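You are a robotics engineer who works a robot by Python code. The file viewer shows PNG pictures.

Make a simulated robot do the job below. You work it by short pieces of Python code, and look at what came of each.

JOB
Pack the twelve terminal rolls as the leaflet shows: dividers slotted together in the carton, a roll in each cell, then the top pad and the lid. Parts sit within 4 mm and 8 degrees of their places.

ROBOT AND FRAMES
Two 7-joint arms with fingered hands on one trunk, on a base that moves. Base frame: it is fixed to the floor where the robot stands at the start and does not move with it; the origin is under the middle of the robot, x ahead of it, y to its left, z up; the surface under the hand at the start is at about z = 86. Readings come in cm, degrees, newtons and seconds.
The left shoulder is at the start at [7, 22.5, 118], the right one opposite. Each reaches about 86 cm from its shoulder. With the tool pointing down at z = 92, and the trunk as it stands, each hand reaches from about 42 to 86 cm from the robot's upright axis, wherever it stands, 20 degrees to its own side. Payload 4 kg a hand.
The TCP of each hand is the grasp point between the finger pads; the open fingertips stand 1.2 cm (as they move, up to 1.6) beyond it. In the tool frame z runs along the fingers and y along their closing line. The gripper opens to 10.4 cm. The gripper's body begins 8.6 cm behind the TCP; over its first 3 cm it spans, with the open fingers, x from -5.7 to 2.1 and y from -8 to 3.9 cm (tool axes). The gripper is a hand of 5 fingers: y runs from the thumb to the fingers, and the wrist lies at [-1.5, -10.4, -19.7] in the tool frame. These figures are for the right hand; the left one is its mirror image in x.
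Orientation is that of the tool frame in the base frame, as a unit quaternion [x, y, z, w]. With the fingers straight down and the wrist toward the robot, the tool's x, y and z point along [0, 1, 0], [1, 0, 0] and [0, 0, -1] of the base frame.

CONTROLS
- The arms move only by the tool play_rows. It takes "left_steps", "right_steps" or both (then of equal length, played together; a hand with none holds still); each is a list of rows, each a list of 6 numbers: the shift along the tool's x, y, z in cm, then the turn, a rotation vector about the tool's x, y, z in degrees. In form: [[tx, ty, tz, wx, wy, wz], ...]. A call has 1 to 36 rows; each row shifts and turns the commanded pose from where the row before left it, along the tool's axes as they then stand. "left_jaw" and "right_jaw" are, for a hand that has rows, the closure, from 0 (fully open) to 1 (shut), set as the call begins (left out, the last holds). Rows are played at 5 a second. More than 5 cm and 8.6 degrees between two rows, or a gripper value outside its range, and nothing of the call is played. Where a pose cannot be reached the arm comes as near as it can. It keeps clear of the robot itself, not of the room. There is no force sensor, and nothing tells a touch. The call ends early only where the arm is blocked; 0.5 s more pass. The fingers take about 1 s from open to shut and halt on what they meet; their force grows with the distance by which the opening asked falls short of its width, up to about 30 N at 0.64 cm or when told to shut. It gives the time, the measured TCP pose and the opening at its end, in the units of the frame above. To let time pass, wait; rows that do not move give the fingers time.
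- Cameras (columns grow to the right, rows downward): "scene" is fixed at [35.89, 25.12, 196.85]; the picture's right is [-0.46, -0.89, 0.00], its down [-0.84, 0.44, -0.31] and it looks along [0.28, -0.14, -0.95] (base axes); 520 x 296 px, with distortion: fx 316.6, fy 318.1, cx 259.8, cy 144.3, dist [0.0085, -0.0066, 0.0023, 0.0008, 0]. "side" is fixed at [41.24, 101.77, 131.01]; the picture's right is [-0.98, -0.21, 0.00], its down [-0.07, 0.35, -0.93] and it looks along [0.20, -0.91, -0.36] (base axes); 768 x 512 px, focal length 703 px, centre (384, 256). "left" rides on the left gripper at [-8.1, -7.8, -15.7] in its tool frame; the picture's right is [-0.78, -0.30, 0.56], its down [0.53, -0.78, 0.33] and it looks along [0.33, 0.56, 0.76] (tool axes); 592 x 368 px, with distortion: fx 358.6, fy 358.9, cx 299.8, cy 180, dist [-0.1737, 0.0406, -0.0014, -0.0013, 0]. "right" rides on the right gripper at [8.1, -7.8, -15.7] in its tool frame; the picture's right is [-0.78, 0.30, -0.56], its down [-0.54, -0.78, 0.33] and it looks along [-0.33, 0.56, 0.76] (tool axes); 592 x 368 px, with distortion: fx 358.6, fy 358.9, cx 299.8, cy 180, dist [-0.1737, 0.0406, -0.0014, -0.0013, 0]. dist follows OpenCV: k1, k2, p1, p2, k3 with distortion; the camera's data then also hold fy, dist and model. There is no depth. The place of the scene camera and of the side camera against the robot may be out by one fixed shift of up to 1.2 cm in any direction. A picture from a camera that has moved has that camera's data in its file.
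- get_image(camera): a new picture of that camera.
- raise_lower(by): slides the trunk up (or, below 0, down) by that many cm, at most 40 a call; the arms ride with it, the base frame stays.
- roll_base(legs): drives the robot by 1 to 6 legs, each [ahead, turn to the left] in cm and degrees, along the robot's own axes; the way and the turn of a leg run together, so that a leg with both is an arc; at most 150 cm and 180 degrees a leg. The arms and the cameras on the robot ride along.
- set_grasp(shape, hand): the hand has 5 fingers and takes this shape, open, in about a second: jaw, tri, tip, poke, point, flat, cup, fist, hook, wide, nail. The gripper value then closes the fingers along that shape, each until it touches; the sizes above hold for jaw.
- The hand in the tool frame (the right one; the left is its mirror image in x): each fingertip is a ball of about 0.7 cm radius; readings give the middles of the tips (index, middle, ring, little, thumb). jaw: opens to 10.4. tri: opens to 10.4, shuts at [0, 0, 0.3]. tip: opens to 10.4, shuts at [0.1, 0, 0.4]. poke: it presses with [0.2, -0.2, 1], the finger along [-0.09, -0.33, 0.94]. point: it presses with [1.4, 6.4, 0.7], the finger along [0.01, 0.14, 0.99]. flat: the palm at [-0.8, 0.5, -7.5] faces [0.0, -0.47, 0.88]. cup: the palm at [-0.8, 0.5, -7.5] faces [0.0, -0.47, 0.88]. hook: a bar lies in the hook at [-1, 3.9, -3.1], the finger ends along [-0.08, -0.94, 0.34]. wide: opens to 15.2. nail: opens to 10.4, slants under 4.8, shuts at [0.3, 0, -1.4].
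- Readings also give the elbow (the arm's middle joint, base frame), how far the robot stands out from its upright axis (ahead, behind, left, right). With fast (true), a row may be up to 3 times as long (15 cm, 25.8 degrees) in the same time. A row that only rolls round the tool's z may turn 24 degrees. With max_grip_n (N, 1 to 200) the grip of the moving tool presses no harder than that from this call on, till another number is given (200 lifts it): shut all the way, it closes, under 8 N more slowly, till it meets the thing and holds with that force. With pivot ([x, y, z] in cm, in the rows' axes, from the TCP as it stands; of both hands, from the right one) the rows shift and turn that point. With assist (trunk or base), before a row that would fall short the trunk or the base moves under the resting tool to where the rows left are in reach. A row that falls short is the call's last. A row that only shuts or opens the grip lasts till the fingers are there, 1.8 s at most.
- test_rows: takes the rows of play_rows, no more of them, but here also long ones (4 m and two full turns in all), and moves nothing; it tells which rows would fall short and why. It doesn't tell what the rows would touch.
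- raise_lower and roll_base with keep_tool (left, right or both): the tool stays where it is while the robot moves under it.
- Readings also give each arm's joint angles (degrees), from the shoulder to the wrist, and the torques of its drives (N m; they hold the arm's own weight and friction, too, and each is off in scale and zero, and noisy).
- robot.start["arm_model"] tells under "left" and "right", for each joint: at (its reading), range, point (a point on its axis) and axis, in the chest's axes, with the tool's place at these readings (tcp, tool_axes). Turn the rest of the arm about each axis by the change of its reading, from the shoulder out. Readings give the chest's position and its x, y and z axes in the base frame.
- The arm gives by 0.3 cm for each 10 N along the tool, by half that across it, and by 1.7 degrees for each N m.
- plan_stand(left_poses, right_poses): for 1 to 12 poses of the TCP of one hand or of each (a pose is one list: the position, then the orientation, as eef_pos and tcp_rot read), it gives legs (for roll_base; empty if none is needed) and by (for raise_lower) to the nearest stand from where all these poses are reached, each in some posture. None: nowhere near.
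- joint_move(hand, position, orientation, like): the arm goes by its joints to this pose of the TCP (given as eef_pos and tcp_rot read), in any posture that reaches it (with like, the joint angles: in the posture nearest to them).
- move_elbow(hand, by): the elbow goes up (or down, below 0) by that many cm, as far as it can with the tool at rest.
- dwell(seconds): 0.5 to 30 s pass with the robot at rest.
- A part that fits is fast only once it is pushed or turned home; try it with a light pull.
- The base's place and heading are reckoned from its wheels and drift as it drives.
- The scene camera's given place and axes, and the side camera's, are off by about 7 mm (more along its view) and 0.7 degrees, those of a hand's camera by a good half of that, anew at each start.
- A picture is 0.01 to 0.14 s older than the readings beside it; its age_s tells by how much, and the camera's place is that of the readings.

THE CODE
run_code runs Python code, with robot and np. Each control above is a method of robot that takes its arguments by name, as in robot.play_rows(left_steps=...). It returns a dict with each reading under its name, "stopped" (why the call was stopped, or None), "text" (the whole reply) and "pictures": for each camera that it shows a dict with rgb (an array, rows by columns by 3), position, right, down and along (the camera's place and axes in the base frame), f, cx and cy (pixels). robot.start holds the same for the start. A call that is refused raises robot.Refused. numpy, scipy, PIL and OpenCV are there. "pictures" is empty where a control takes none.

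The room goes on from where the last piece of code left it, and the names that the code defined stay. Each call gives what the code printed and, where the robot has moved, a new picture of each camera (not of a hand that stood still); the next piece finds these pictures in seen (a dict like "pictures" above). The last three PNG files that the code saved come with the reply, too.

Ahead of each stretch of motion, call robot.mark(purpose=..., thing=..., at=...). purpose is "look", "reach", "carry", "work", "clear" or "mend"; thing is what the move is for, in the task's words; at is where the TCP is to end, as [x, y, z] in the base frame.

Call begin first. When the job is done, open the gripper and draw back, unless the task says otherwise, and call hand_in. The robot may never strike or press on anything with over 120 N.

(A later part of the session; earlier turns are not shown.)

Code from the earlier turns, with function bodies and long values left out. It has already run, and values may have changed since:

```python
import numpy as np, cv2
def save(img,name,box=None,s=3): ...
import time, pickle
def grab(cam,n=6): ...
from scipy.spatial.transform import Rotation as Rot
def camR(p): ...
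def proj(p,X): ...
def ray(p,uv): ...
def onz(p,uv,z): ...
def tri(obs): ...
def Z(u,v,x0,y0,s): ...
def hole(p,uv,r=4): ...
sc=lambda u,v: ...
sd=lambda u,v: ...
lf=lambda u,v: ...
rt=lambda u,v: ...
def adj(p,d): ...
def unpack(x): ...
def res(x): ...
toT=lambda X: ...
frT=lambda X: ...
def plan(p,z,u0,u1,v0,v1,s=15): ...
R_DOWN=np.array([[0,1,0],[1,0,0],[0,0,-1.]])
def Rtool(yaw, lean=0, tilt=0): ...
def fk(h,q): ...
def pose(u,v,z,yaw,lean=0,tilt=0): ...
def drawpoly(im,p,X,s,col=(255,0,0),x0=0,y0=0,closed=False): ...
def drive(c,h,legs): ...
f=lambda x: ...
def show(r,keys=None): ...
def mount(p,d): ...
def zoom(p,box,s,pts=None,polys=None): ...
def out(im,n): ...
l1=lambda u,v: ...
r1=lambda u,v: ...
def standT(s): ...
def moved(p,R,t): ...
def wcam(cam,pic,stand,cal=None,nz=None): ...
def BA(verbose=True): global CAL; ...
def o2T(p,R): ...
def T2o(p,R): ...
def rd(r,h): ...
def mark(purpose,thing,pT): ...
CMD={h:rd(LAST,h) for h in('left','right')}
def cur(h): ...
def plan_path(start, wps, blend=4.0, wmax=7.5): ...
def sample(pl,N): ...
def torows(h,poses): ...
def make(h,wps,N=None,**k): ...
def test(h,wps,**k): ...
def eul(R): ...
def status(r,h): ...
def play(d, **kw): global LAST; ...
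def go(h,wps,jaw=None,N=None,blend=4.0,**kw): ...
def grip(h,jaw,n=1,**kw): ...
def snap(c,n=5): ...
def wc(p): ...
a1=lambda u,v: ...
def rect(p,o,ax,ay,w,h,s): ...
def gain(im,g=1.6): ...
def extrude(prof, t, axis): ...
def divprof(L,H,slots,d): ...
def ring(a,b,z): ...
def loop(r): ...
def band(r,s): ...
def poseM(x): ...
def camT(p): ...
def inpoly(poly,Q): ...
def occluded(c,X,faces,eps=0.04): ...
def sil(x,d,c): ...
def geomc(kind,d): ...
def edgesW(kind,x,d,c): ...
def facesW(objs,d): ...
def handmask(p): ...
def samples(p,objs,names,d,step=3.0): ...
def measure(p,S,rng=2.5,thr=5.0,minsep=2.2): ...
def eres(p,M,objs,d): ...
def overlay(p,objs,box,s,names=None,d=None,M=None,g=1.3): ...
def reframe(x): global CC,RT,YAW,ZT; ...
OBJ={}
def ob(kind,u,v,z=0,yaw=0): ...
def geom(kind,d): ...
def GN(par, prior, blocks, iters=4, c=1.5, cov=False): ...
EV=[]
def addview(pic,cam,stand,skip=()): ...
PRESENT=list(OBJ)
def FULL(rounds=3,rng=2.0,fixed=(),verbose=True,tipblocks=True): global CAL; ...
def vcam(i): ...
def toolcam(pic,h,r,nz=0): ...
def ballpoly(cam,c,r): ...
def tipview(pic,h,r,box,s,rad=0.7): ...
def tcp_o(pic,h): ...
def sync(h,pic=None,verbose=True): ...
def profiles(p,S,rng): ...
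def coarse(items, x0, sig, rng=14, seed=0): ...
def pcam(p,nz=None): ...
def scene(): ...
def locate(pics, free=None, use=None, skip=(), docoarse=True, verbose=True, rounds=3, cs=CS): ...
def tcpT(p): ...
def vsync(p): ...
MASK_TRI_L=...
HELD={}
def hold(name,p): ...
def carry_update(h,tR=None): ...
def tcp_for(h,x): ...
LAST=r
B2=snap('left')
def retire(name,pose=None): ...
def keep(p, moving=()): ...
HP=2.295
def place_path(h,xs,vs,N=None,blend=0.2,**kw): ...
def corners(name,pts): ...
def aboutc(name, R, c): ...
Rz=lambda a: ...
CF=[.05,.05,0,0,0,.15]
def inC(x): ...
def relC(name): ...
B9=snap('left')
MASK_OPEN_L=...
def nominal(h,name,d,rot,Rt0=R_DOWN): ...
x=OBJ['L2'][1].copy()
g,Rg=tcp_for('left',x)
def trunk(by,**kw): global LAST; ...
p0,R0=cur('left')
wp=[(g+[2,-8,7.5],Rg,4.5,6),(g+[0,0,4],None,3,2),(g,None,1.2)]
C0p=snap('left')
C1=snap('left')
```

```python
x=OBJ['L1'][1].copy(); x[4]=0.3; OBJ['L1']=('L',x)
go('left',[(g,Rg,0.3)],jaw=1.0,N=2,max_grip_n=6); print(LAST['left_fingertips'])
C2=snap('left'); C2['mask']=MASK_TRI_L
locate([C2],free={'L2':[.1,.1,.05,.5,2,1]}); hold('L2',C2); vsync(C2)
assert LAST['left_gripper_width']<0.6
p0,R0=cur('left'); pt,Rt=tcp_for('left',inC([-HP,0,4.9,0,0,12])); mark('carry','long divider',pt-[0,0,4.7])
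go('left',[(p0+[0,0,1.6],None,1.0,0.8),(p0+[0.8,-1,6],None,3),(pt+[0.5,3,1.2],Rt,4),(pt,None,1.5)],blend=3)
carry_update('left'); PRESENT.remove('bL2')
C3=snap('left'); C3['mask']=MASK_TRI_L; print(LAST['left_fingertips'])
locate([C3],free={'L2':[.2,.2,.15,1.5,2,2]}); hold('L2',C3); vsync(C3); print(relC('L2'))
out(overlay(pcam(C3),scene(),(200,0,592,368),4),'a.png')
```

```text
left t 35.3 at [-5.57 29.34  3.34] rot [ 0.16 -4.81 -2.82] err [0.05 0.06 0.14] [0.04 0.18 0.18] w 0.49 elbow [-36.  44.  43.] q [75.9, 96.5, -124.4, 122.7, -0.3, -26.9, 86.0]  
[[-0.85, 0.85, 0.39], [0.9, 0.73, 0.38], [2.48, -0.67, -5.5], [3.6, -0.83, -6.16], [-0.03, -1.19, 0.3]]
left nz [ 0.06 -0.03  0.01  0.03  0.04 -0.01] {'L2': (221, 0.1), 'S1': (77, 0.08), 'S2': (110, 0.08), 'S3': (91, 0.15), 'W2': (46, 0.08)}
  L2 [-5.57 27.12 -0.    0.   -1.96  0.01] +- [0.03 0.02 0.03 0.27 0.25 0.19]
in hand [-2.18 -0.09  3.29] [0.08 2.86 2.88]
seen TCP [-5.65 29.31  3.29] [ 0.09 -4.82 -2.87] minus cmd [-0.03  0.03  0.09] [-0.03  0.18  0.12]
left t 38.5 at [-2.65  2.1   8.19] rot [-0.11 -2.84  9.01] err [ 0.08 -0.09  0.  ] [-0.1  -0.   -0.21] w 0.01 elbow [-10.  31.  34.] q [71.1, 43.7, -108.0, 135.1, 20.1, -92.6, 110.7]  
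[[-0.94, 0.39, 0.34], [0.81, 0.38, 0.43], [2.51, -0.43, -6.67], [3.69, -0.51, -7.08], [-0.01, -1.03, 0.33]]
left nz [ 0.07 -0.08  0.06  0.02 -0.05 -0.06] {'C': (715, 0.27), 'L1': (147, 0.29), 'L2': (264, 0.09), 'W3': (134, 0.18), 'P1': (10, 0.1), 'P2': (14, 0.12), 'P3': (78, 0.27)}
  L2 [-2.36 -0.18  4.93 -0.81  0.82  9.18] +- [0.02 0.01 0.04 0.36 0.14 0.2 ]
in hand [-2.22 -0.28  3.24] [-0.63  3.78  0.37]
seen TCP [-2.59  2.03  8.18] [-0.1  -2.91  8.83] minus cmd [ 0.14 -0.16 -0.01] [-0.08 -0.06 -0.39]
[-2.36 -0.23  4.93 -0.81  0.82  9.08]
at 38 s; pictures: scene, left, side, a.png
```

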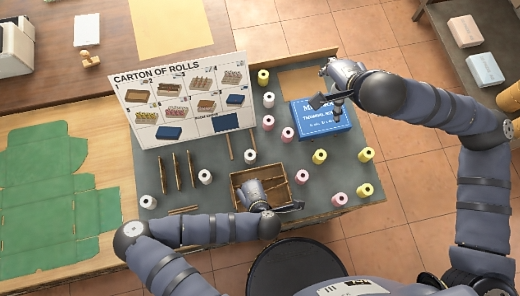

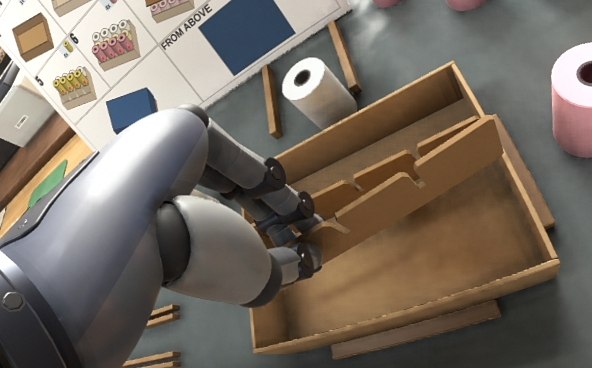

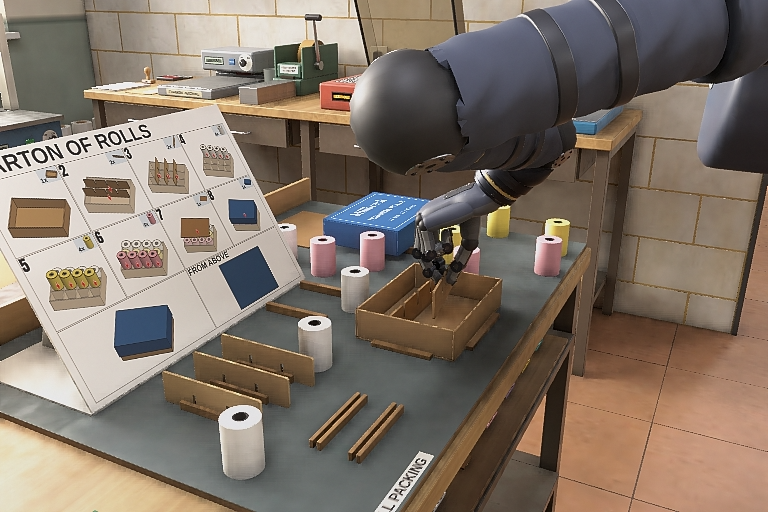

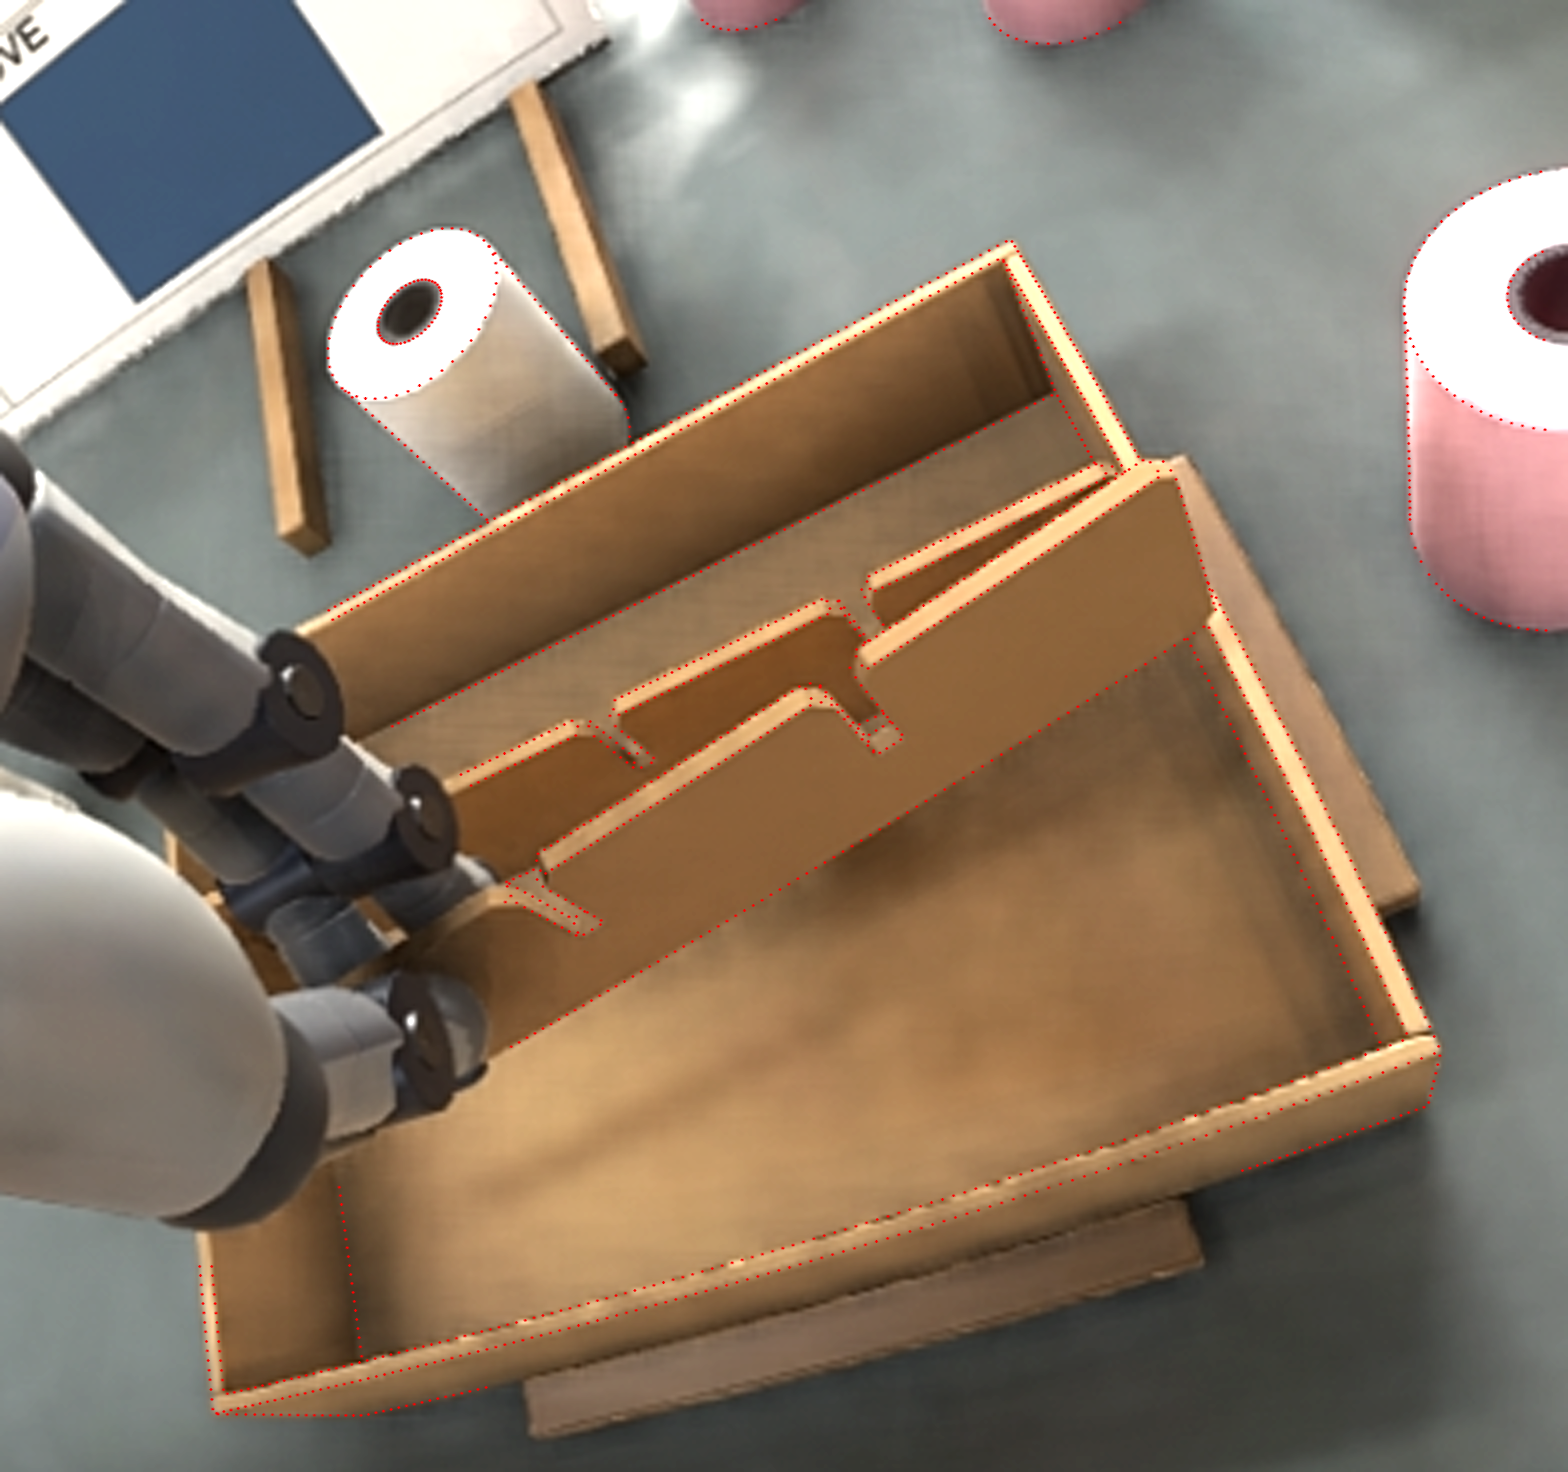

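```python
def keep(p,moving=(),skip=()):
    v=dict(pic=p,cam=p['cam'],stand=p['stand'],all=[k for k in p['objs'] if k not in moving],nz=p['nz'].copy())
    v['names']=[k for k in v['all'] if k[0]!='b' and k not in skip]
    for k in moving:
        n='bx%d'%len(OBJ); OBJ[n]=p['objs'][k]; v['all'].append(n)
    EV.append(v)
keep(B9,['L2']); keep(C0p,['L2'],skip=('S1','S2','S3','W1','W2','W4','Y1','lid','pad')); keep(C3,['L2'])
keep(C1); EV[-1]['all']=['L2o' if k=='L2' else k for k in EV[-1]['all']]; EV[-1]['names']=['L2o' if k=='L2' else k for k in EV[-1]['names']]
t0=time.time(); FULL(rounds=2,rng=1.5); print(time.time()-t0)
print(OBJ['C'],OBJ['Co'],OBJ['L1'])
C3['nz']=EV[-2]['nz'].copy(); locate([C3],free={'L2':[.09,.09,.09,1,1,1]},docoarse=False); hold('L2',C3); vsync(C3); print(relC('L2'))
out(overlay(pcam(C3),scene(),(240,200,592,368),4.4),'a.png')
```

```text
0 scene 1366 med 0.18 [0. 0. 0. 0. 0. 0.]
1 side 1707 med 0.17 [0. 0. 0. 0. 0. 0.]
2 left 607 med 0.13 [-0.03  0.04 -0.03  0.01 -0.03  0.01]
3 right 1319 med 0.13 [ 0.01 -0.    0.06 -0.01  0.03  0.02]
4 left 780 med 0.1 [-0.03  0.05 -0.01 -0.07 -0.02 -0.  ]
5 right 1225 med 0.14 [-0.    0.01 -0.06 -0.02 -0.03  0.01]
6 left 837 med 0.11 [ 0.01 -0.    0.04  0.02  0.01  0.04]
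7 left 839 med 0.11 [-0.07 -0.09  0.02  0.02 -0.01  0.01]
8 left 649 med 0.14 [ 0.01 -0.01 -0.05 -0.    0.   -0.08]
9 left 651 med 0.14 [ 0.03  0.09  0.04 -0.12  0.04  0.07]
10 left 855 med 0.12 [-0.01 -0.02  0.    0.04 -0.01 -0.03]
11 left 1039 med 0.1 [ 0.01 -0.05  0.06  0.08  0.   -0.  ]
12 left 948 med 0.13 [ 0.02 -0.03  0.03 -0.    0.   -0.03]
13 left 479 med 0.11 [ 0.06  0.01 -0.09  0.01  0.04  0.01]
L [ 0.01  0.13  0.16 -0.11  0.47 -0.19] [0.1  0.11 0.13 0.05 0.04 0.05] 
R [ 0.29  0.16 -0.19 -0.58 -0.06  0.55] [0.12 0.11 0.15 0.08 0.08 0.08] 
ST {0: array([0., 0., 0.]), 1: array([-0.01,  0.46,  0.34])} ZT 86.983 [0.12]
{'Ll': 17.859, 'Ls': 13.264, 'H': 3.778, 't': 0.295, 'pitch': 4.567, 'sw': 0.419, 'ch': 0.14, 'cu': 13.981, 'cv': 18.533, 'cH': 4.237, 'cw': 0.264, 'cf': 0.264, 'rR': 2.006, 'rH': 5.638, 'rh': 0.759, 'lu': 14.615, 'lv': 19.125, 'lH': 4.5, 'pu': 12.859, 'pv': 17.519, 'pt': 0.217}
27.234582901000977
('C', array([0., 0., 0., 0., 0., 0.])) ('C', array([ 0.02, -0.05,  0.  ,  0.  ,  0.  , -0.07])) ('L', array([ 2.3 ,  0.01,  0.25, -0.  ,  0.18,  0.5 ]))
left nz [ 0.02 -0.03  0.03 -0.01  0.   -0.04] {'C': (716, 0.14), 'L1': (148, 0.08), 'L2': (262, 0.08), 'W3': (135, 0.17), 'P1': (10, 0.08), 'P2': (14, 0.12), 'P3': (76, 0.25)}
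  L2 [-2.36 -0.24  4.94 -0.83  0.54  9.08] +- [0.02 0.01 0.03 0.32 0.14 0.18]
in hand [-2.3  -0.23  3.18] [-0.66  3.44  0.2 ]
seen TCP [-2.65  2.05  8.12] [-0.12 -2.84  8.91] minus cmd [-0.06  0.03  0.01] [-0.03  0.06 -0.02]
[-2.36 -0.24  4.94 -0.83  0.54  9.08]
at 38 s; pictures: a.png
```

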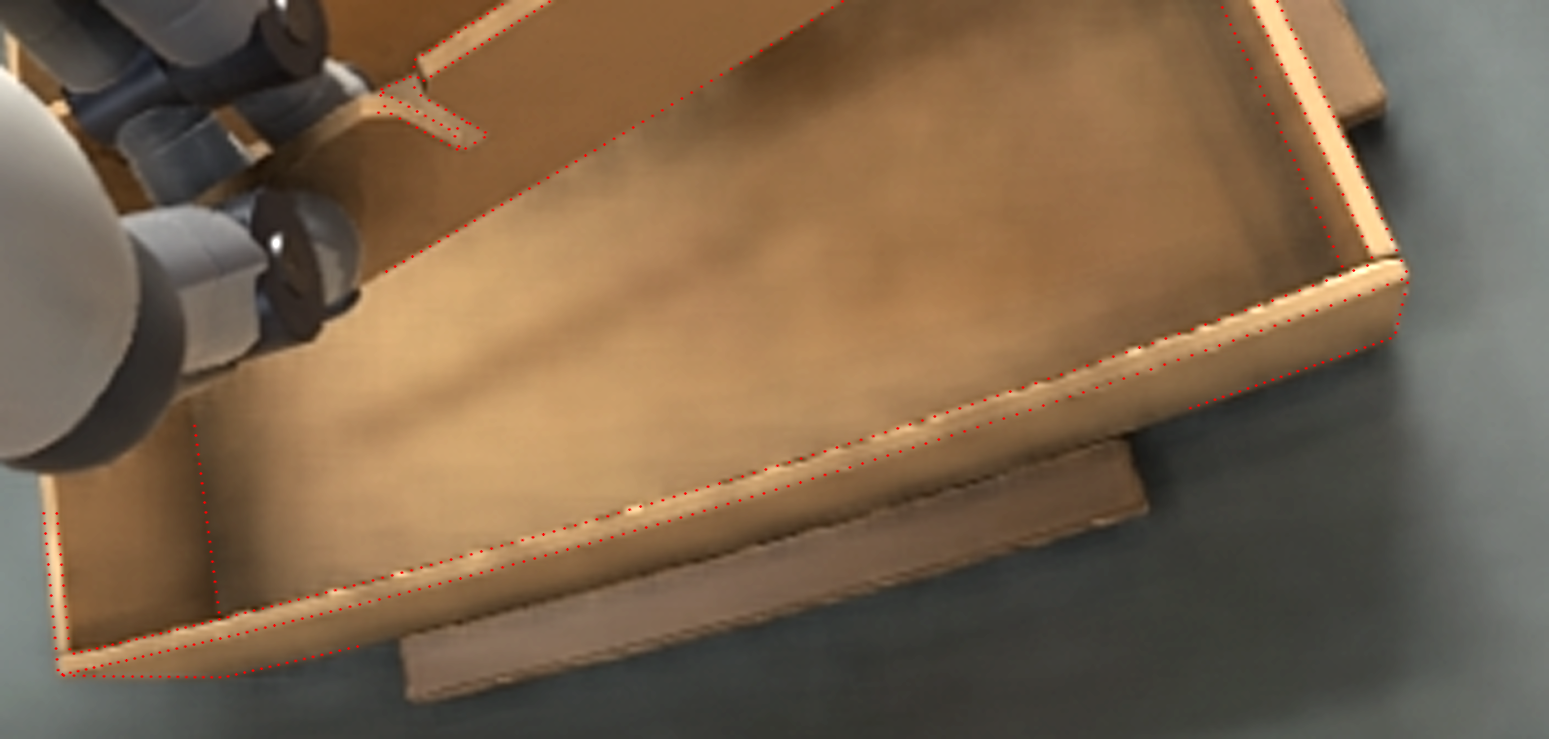

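```python
HP=2.285; FL=0.25
place_path('left',[inC([-HP,0,4.55,0,0,13]),inC([-HP,0,2.0,0,0,13]),inC([-HP,0,0.8,0,0,8])],[0.5,1.0,0.7],blend=0.15)
C4=snap('left'); C4['mask']=MASK_TRI_L
locate([C4],free={'L2':[.12,.12,.12,1,1,1],'C':CF}); hold('L2',C4); vsync(C4); print(relC('L2'))
out(overlay(pcam(C4),scene(),(200,0,592,368),4),'a.png')
```

```text
left t 40.1 at [-2.47  2.35  4.1 ] rot [ 0.78 -3.61  8.02] err [0.09 0.11 0.08] [ 0.13 -0.15  0.25] w 0.01 elbow [-12.  31.  32.] q [66.6, 42.7, -111.0, 130.1, 13.3, -89.4, 111.1]  
left nz [-0.06 -0.04 -0.07  0.08  0.03  0.  ] {'C': (814, 0.11), 'L1': (242, 0.08), 'L2': (236, 0.16), 'W3': (137, 0.23), 'P3': (63, 0.18)}
  L2 [-2.11  0.06  0.74  0.05  0.12 10.11] +- [0.02 0.02 0.04 0.44 0.19 0.27]
  C [-0.01 -0.    0.    0.    0.    0.01] +- [0.   0.01 0.   0.   0.   0.04]
in hand [-2.31 -0.1   3.28] [-0.59  3.76  2.19]
seen TCP [-2.53  2.3   4.05] [ 0.72 -3.63  7.89] minus cmd [0.03 0.05 0.04] [ 0.08 -0.18  0.11]
[-2.1   0.07  0.74  0.05  0.12 10.1 ]
at 41 s; pictures: scene, left, side, a.png
```

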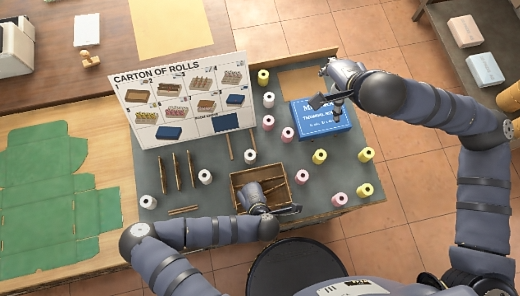

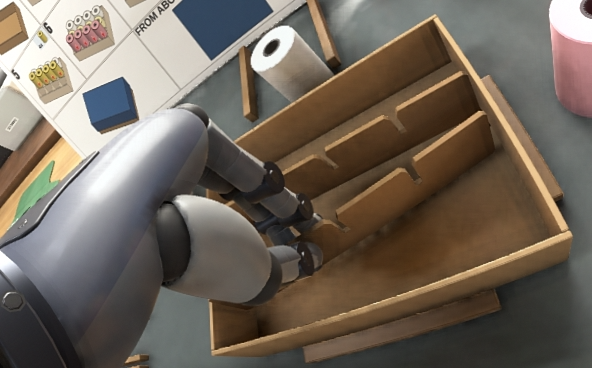

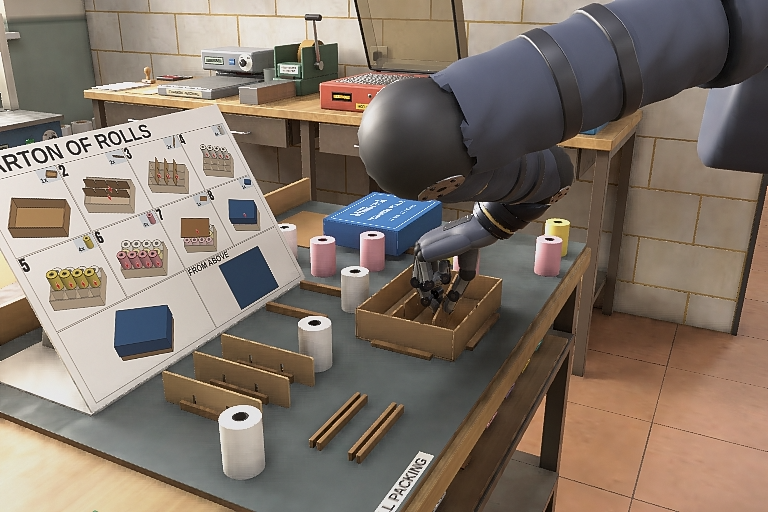

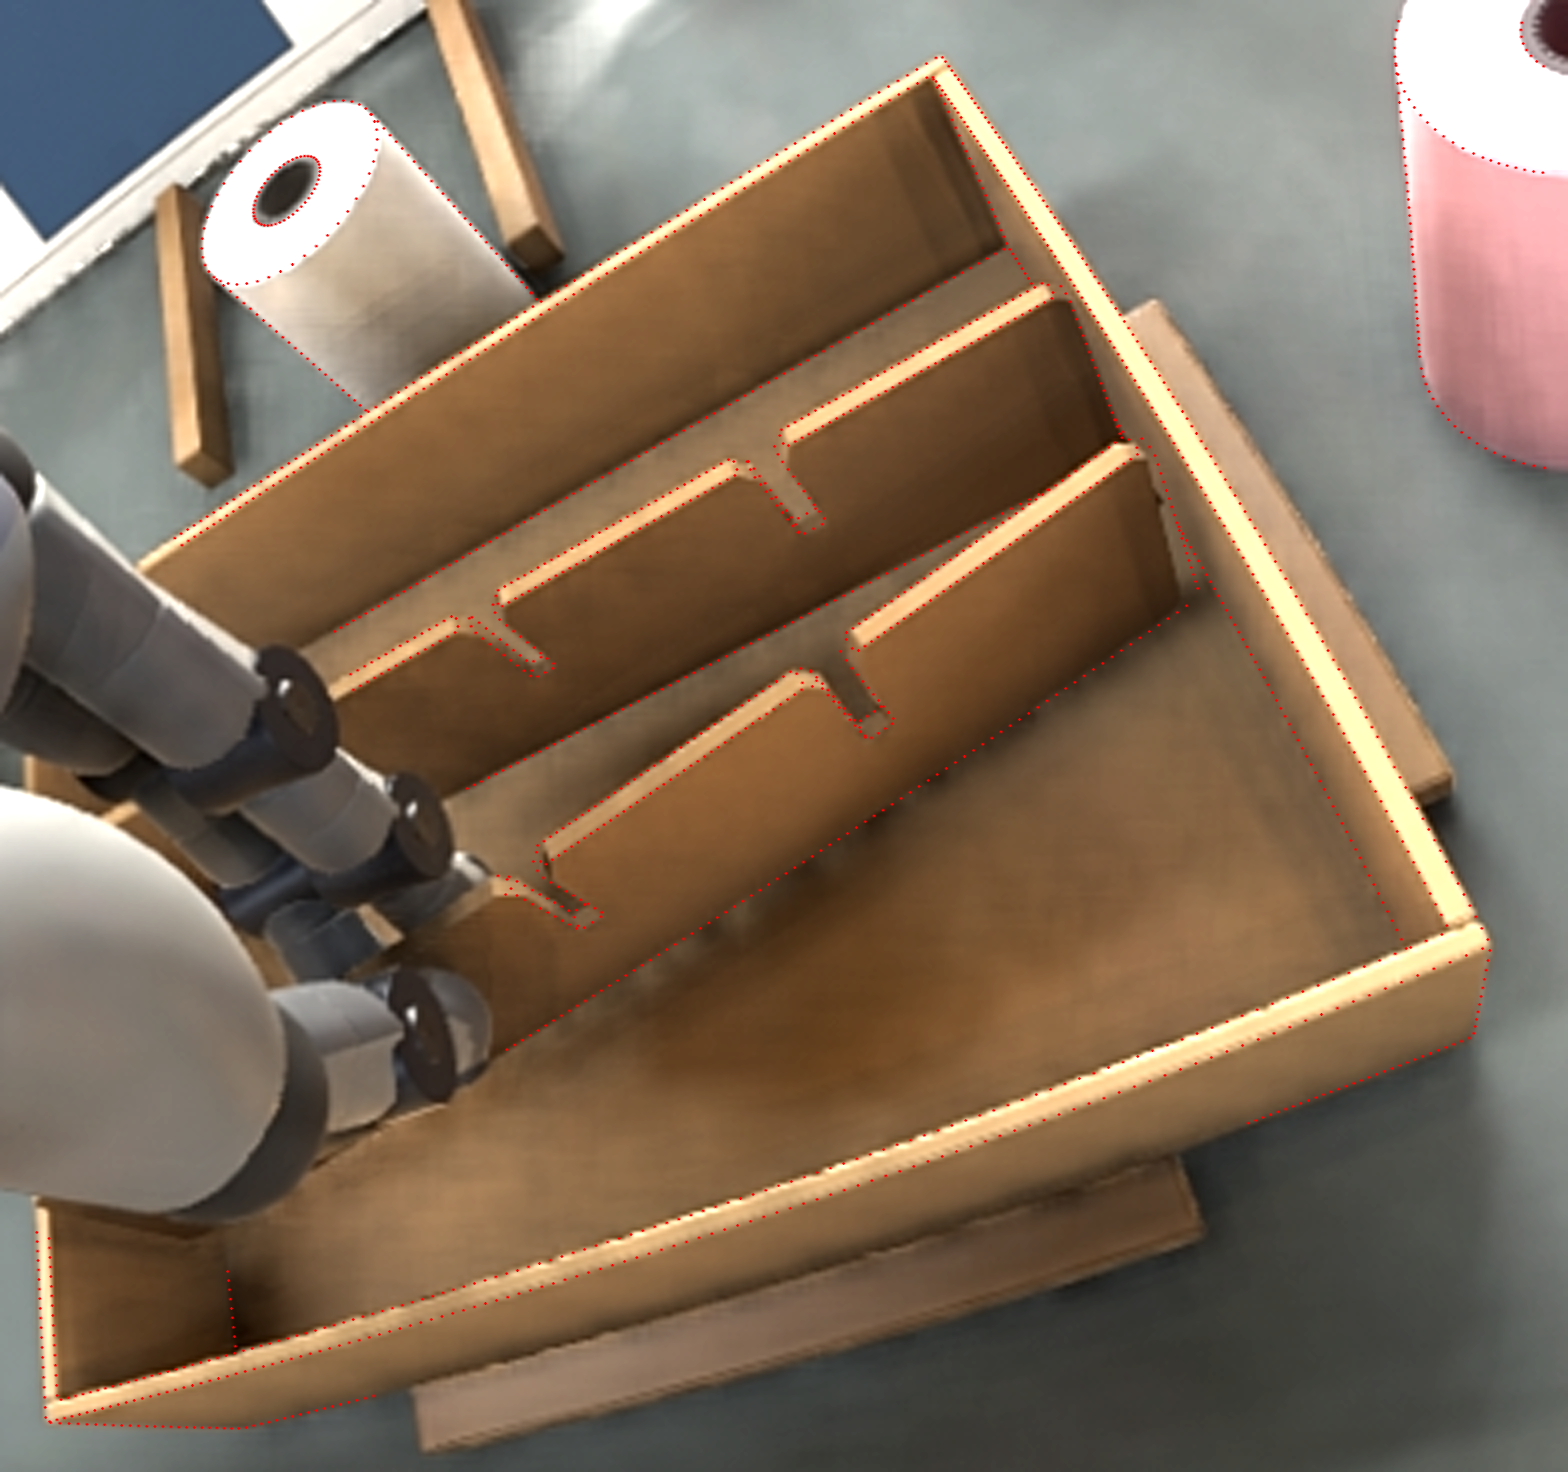

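```python
for k in range(2):
    OBJ['L2']=('L',np.array([-2.15,0.15,0.8,-0.6,0,9.5])) if k==0 else OBJ['L2']
    locate([C4],free={'L2':[.15,.15,.15,1.5,1.5,1.5]}); hold('L2',C4)
print(LAST['left_fingertips'])
out(np.vstack([overlay(pcam(C4),scene(),(310,90,530,280),6),gain(zoom(C4,(310,90,530,180),6),1.6)]),'a.png')
```

```text
left nz [-0.06 -0.04 -0.07  0.08  0.03  0.  ] {'C': (823, 0.11), 'L1': (244, 0.07), 'L2': (262, 0.1), 'W3': (137, 0.23), 'P3': (63, 0.18)}
  L2 [-2.1   0.21  0.65  2.42  0.73 11.57] +- [0.02 0.01 0.04 0.3  0.17 0.18]
in hand [-2.17 -0.08  3.37] [1.86 4.21 3.57]
left nz [-0.06 -0.04 -0.07  0.08  0.03  0.  ] {'C': (823, 0.11), 'L1': (243, 0.07), 'L2': (256, 0.1), 'W3': (137, 0.23), 'P3': (63, 0.19)}
  L2 [-2.12  0.21  0.69  3.02  0.77 11.92] +- [0.02 0.01 0.04 0.3  0.17 0.18]
in hand [-2.16 -0.1   3.33] [2.47 4.21 3.91]
[[-0.88, 0.5, 0.54], [0.86, 0.4, 0.35], [2.51, -0.43, -6.67], [3.69, -0.51, -7.08], [-0.1, -0.92, 0.41]]
at 41 s; pictures: a.png
```

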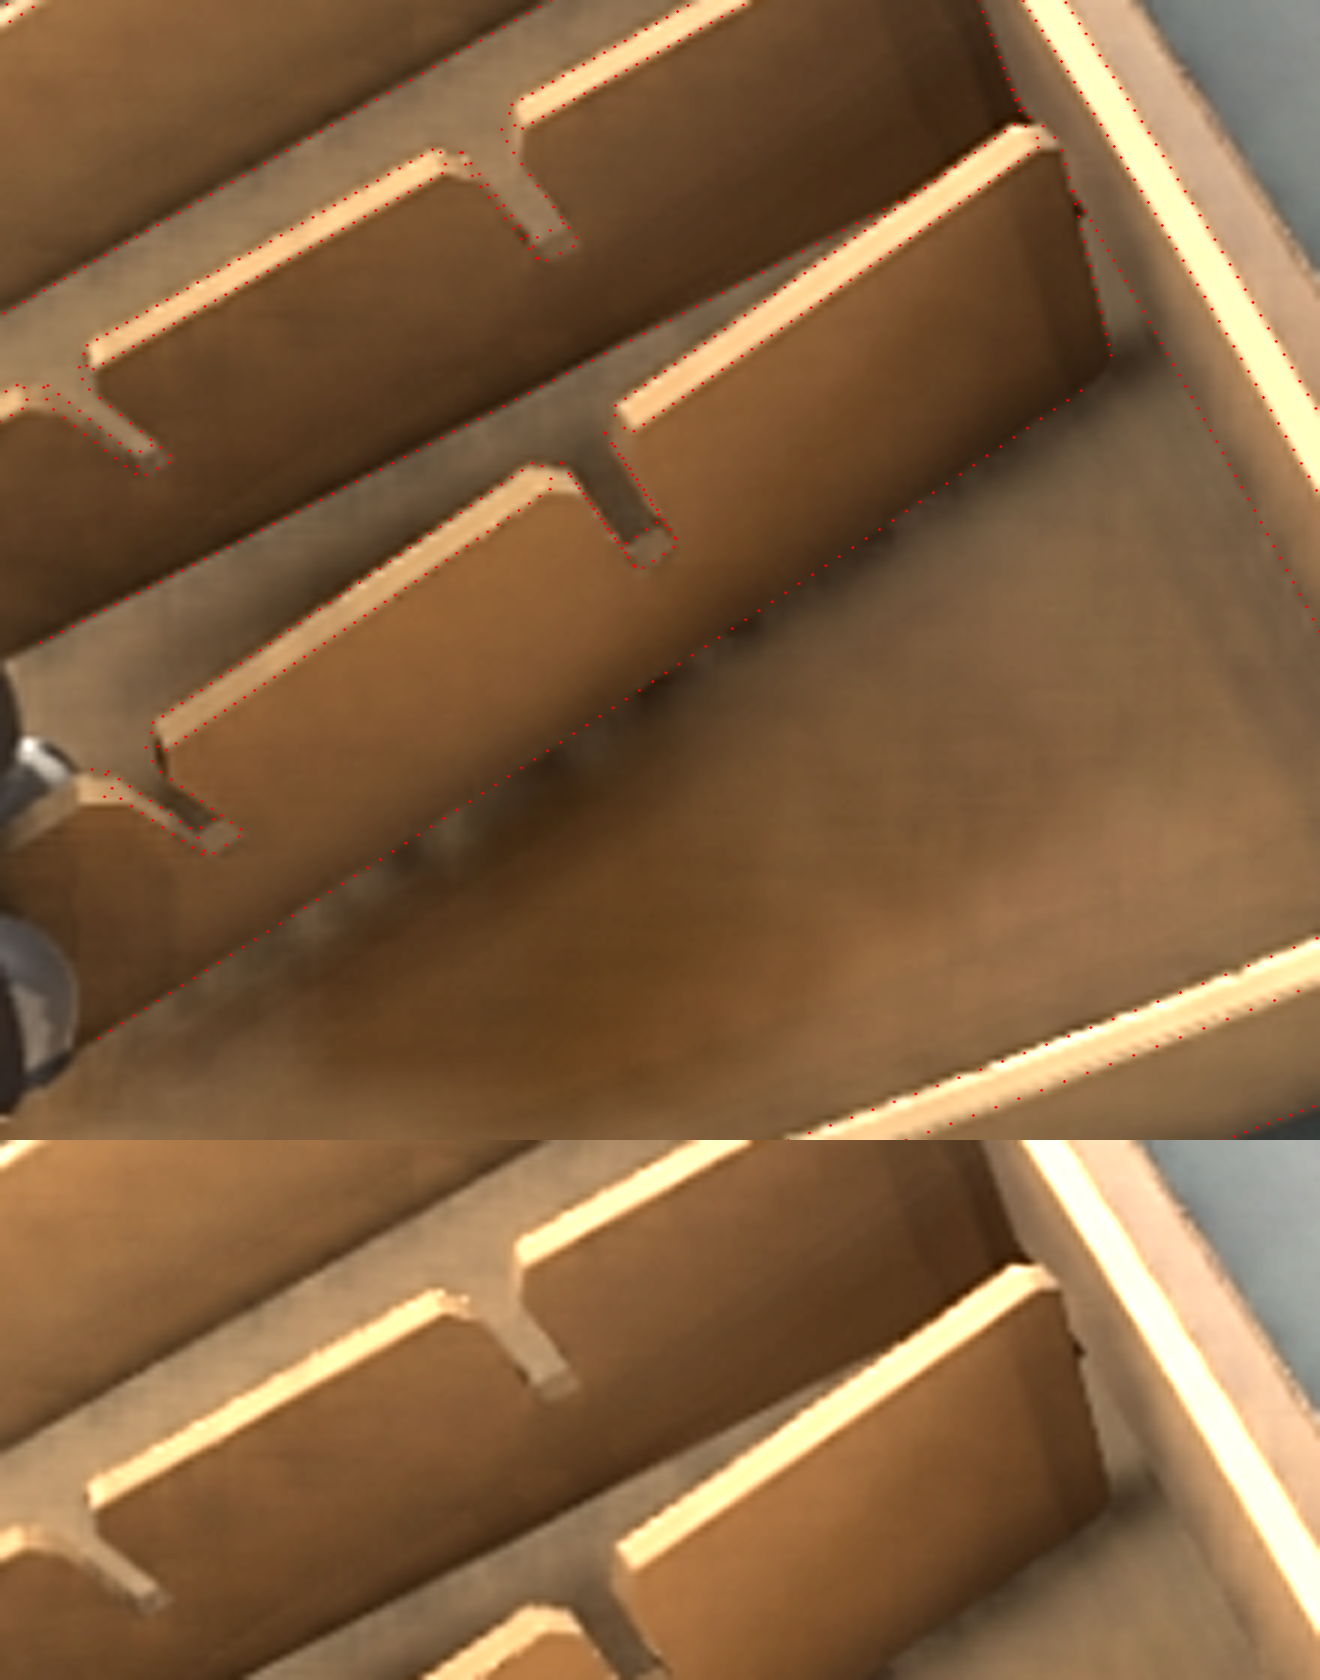

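```python
place_path('left',[inC([-HP,-0.02,0.62,0,0,10])],[0.3],N=4)
C5=snap('left'); C5['mask']=MASK_TRI_L
def locate2(pics,free,**k):
    locate(pics,free=free,verbose=False,**k); locate(pics,free=free,docoarse=False,**k)
locate2([C5],free={'L2':[.15,.15,.15,1.5,1.5,1.5],'C':CF}); hold('L2',C5); vsync(C5); print(relC('L2'))
out(overlay(pcam(C5),scene(),(200,0,592,368),4),'a.png')
```

```text
left t 41.8 at [-2.62  2.44  3.79] rot [-2.31 -4.06  6.43] err [ 0.07  0.19 -0.07] [-0.01  0.23  0.24] w 0.01 elbow [-12.  32.  33.] q [66.2, 44.9, -112.7, 130.6, 9.6, -84.8, 112.3]  
left nz [ 0.03  0.05 -0.08  0.04  0.08 -0.08] {'C': (803, 0.11), 'L1': (246, 0.08), 'L2': (248, 0.11), 'W3': (135, 0.18), 'P3': (78, 0.18)}
  L2 [-2.29  0.02  0.54 -0.19  0.18 10.13] +- [0.02 0.01 0.04 0.34 0.19 0.21]
  C [-0.01 -0.    0.    0.    0.    0.03] +- [0.01 0.01 0.   0.   0.   0.04]
in hand [-2.16 -0.09  3.36] [2.16 4.19 3.76]
seen TCP [-2.69  2.28  3.81] [-2.21 -4.07  6.45] minus cmd [-0.01  0.03 -0.05] [0.1  0.23 0.28]
[-2.28  0.02  0.54 -0.19  0.18 10.1 ]
at 42 s; pictures: scene, left, side, a.png
```

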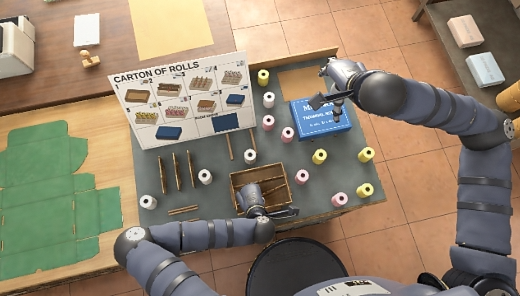

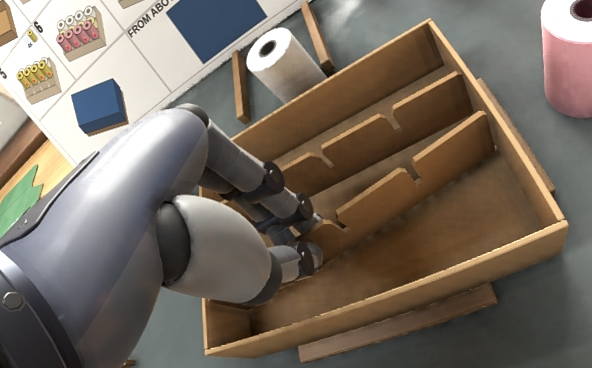

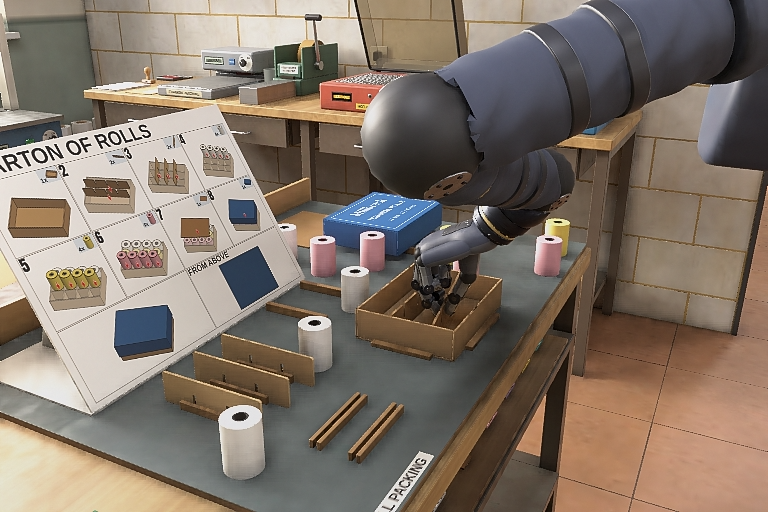

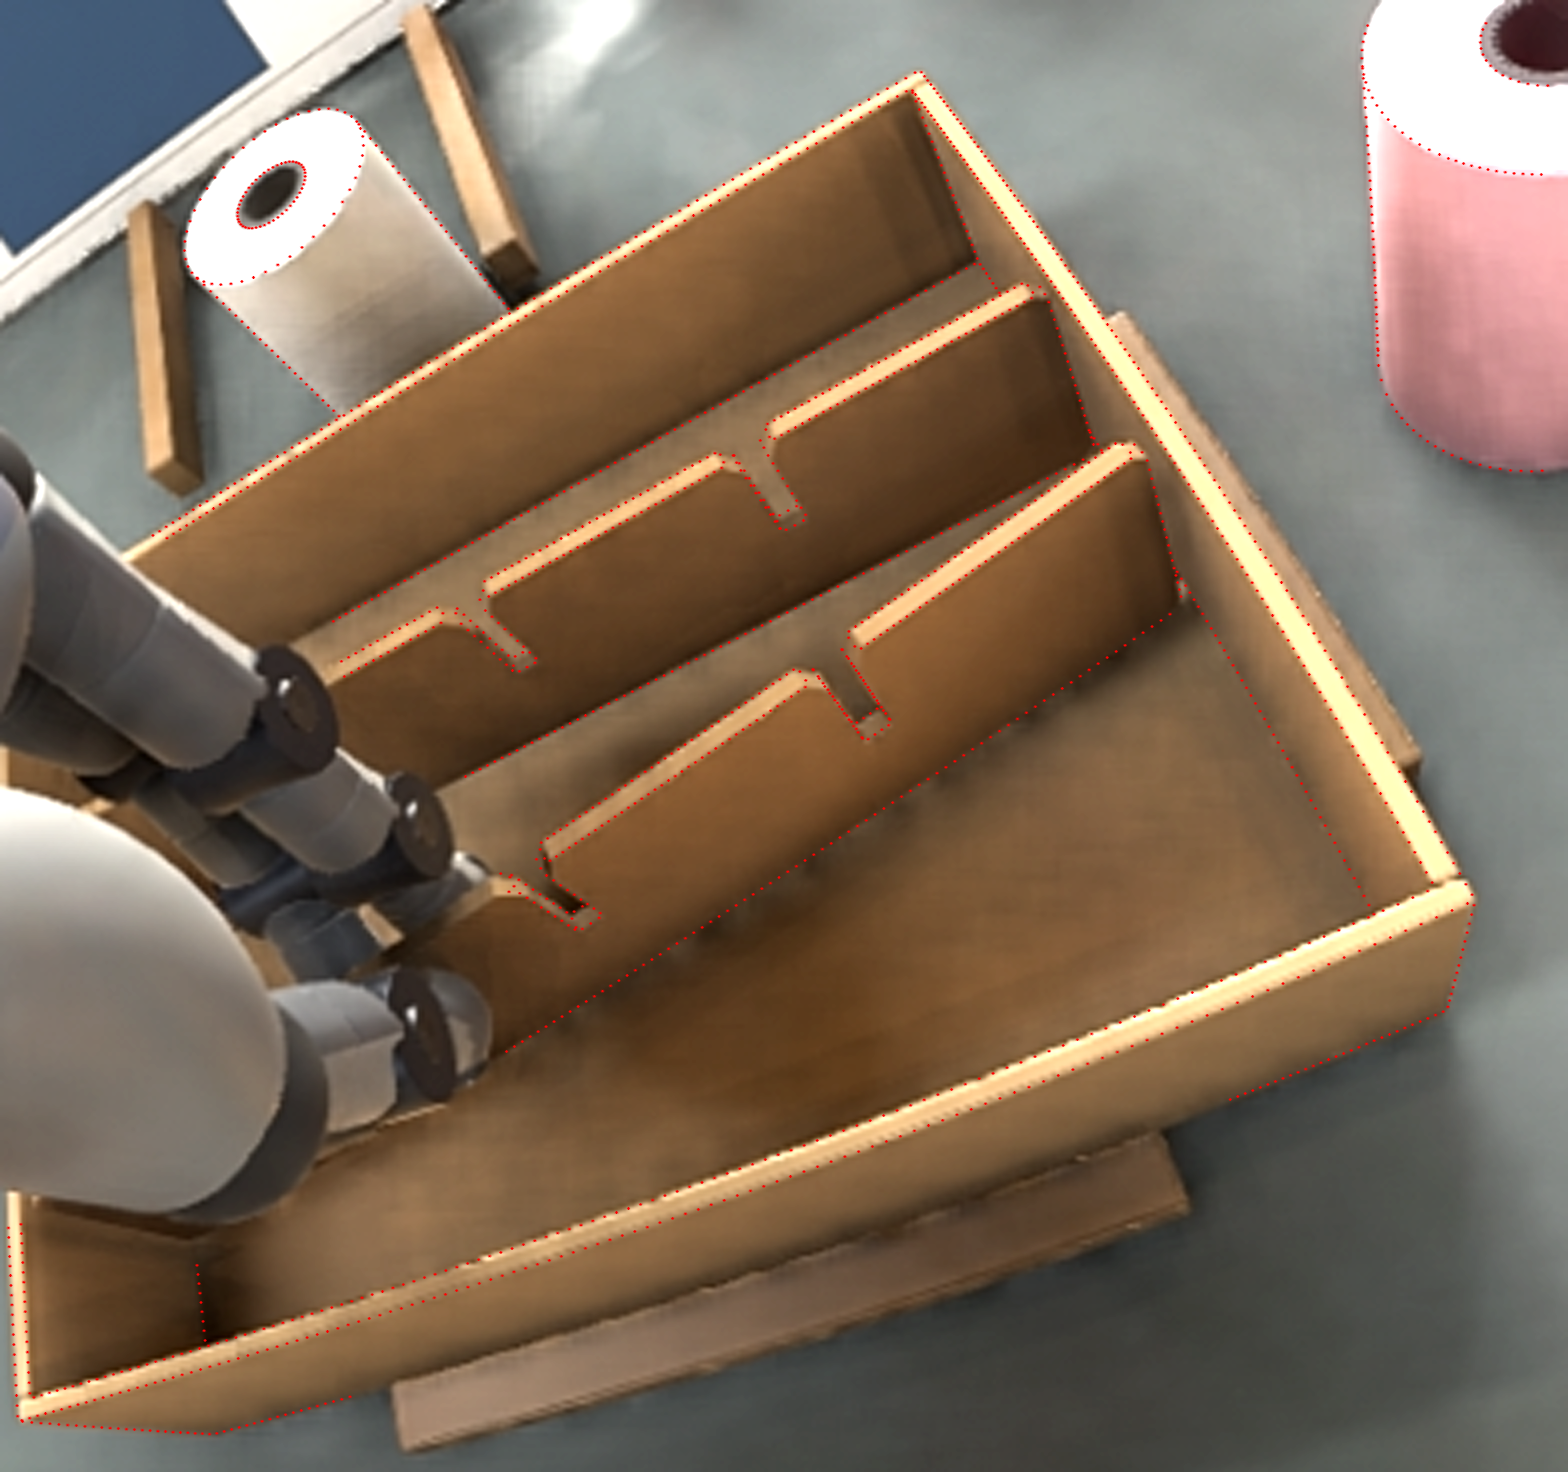

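```python
place_path('left',[inC([-HP,-0.01,0.48,0,0,0.2])],[0.5],N=7)
C6=snap('left'); C6['mask']=MASK_TRI_L
locate2([C6],free={'L2':[.15,.15,.15,1.5,1.5,1.5],'C':CF}); hold('L2',C6); vsync(C6); print(relC('L2'))
out(overlay(pcam(C6),scene(),(200,0,592,368),4),'a.png')
```

```text
left t 43.3 at [-2.36  2.3   3.69] rot [-2.18 -4.36 -3.37] err [-0.05  0.03 -0.07] [-0.17 -0.1   0.08] w 0.01 elbow [-13.  34.  34.] q [68.3, 48.5, -114.9, 130.6, 6.9, -74.8, 105.2]  
left nz [ 0.04 -0.12 -0.09  0.04  0.02 -0.13] {'C': (729, 0.08), 'L1': (203, 0.2), 'L2': (274, 0.1), 'W3': (132, 0.23), 'P1': (10, 0.19), 'P3': (99, 0.16)}
  L2 [-2.42 -0.14  0.61 -1.55 -0.11  0.63] +- [0.02 0.01 0.04 0.29 0.14 0.18]
  C [ 0.02 -0.1   0.    0.    0.   -0.37] +- [0.01 0.01 0.   0.   0.   0.04]
in hand [-2.26 -0.12  3.22] [0.89 4.13 4.12]
seen TCP [-2.39  2.25  3.74] [-2.28 -4.37 -3.35] minus cmd [-0.08 -0.02 -0.01] [-0.27 -0.1   0.09]
[-2.43 -0.06  0.61 -1.55 -0.12  1.  ]
at 43 s; pictures: scene, left, side, a.png
```

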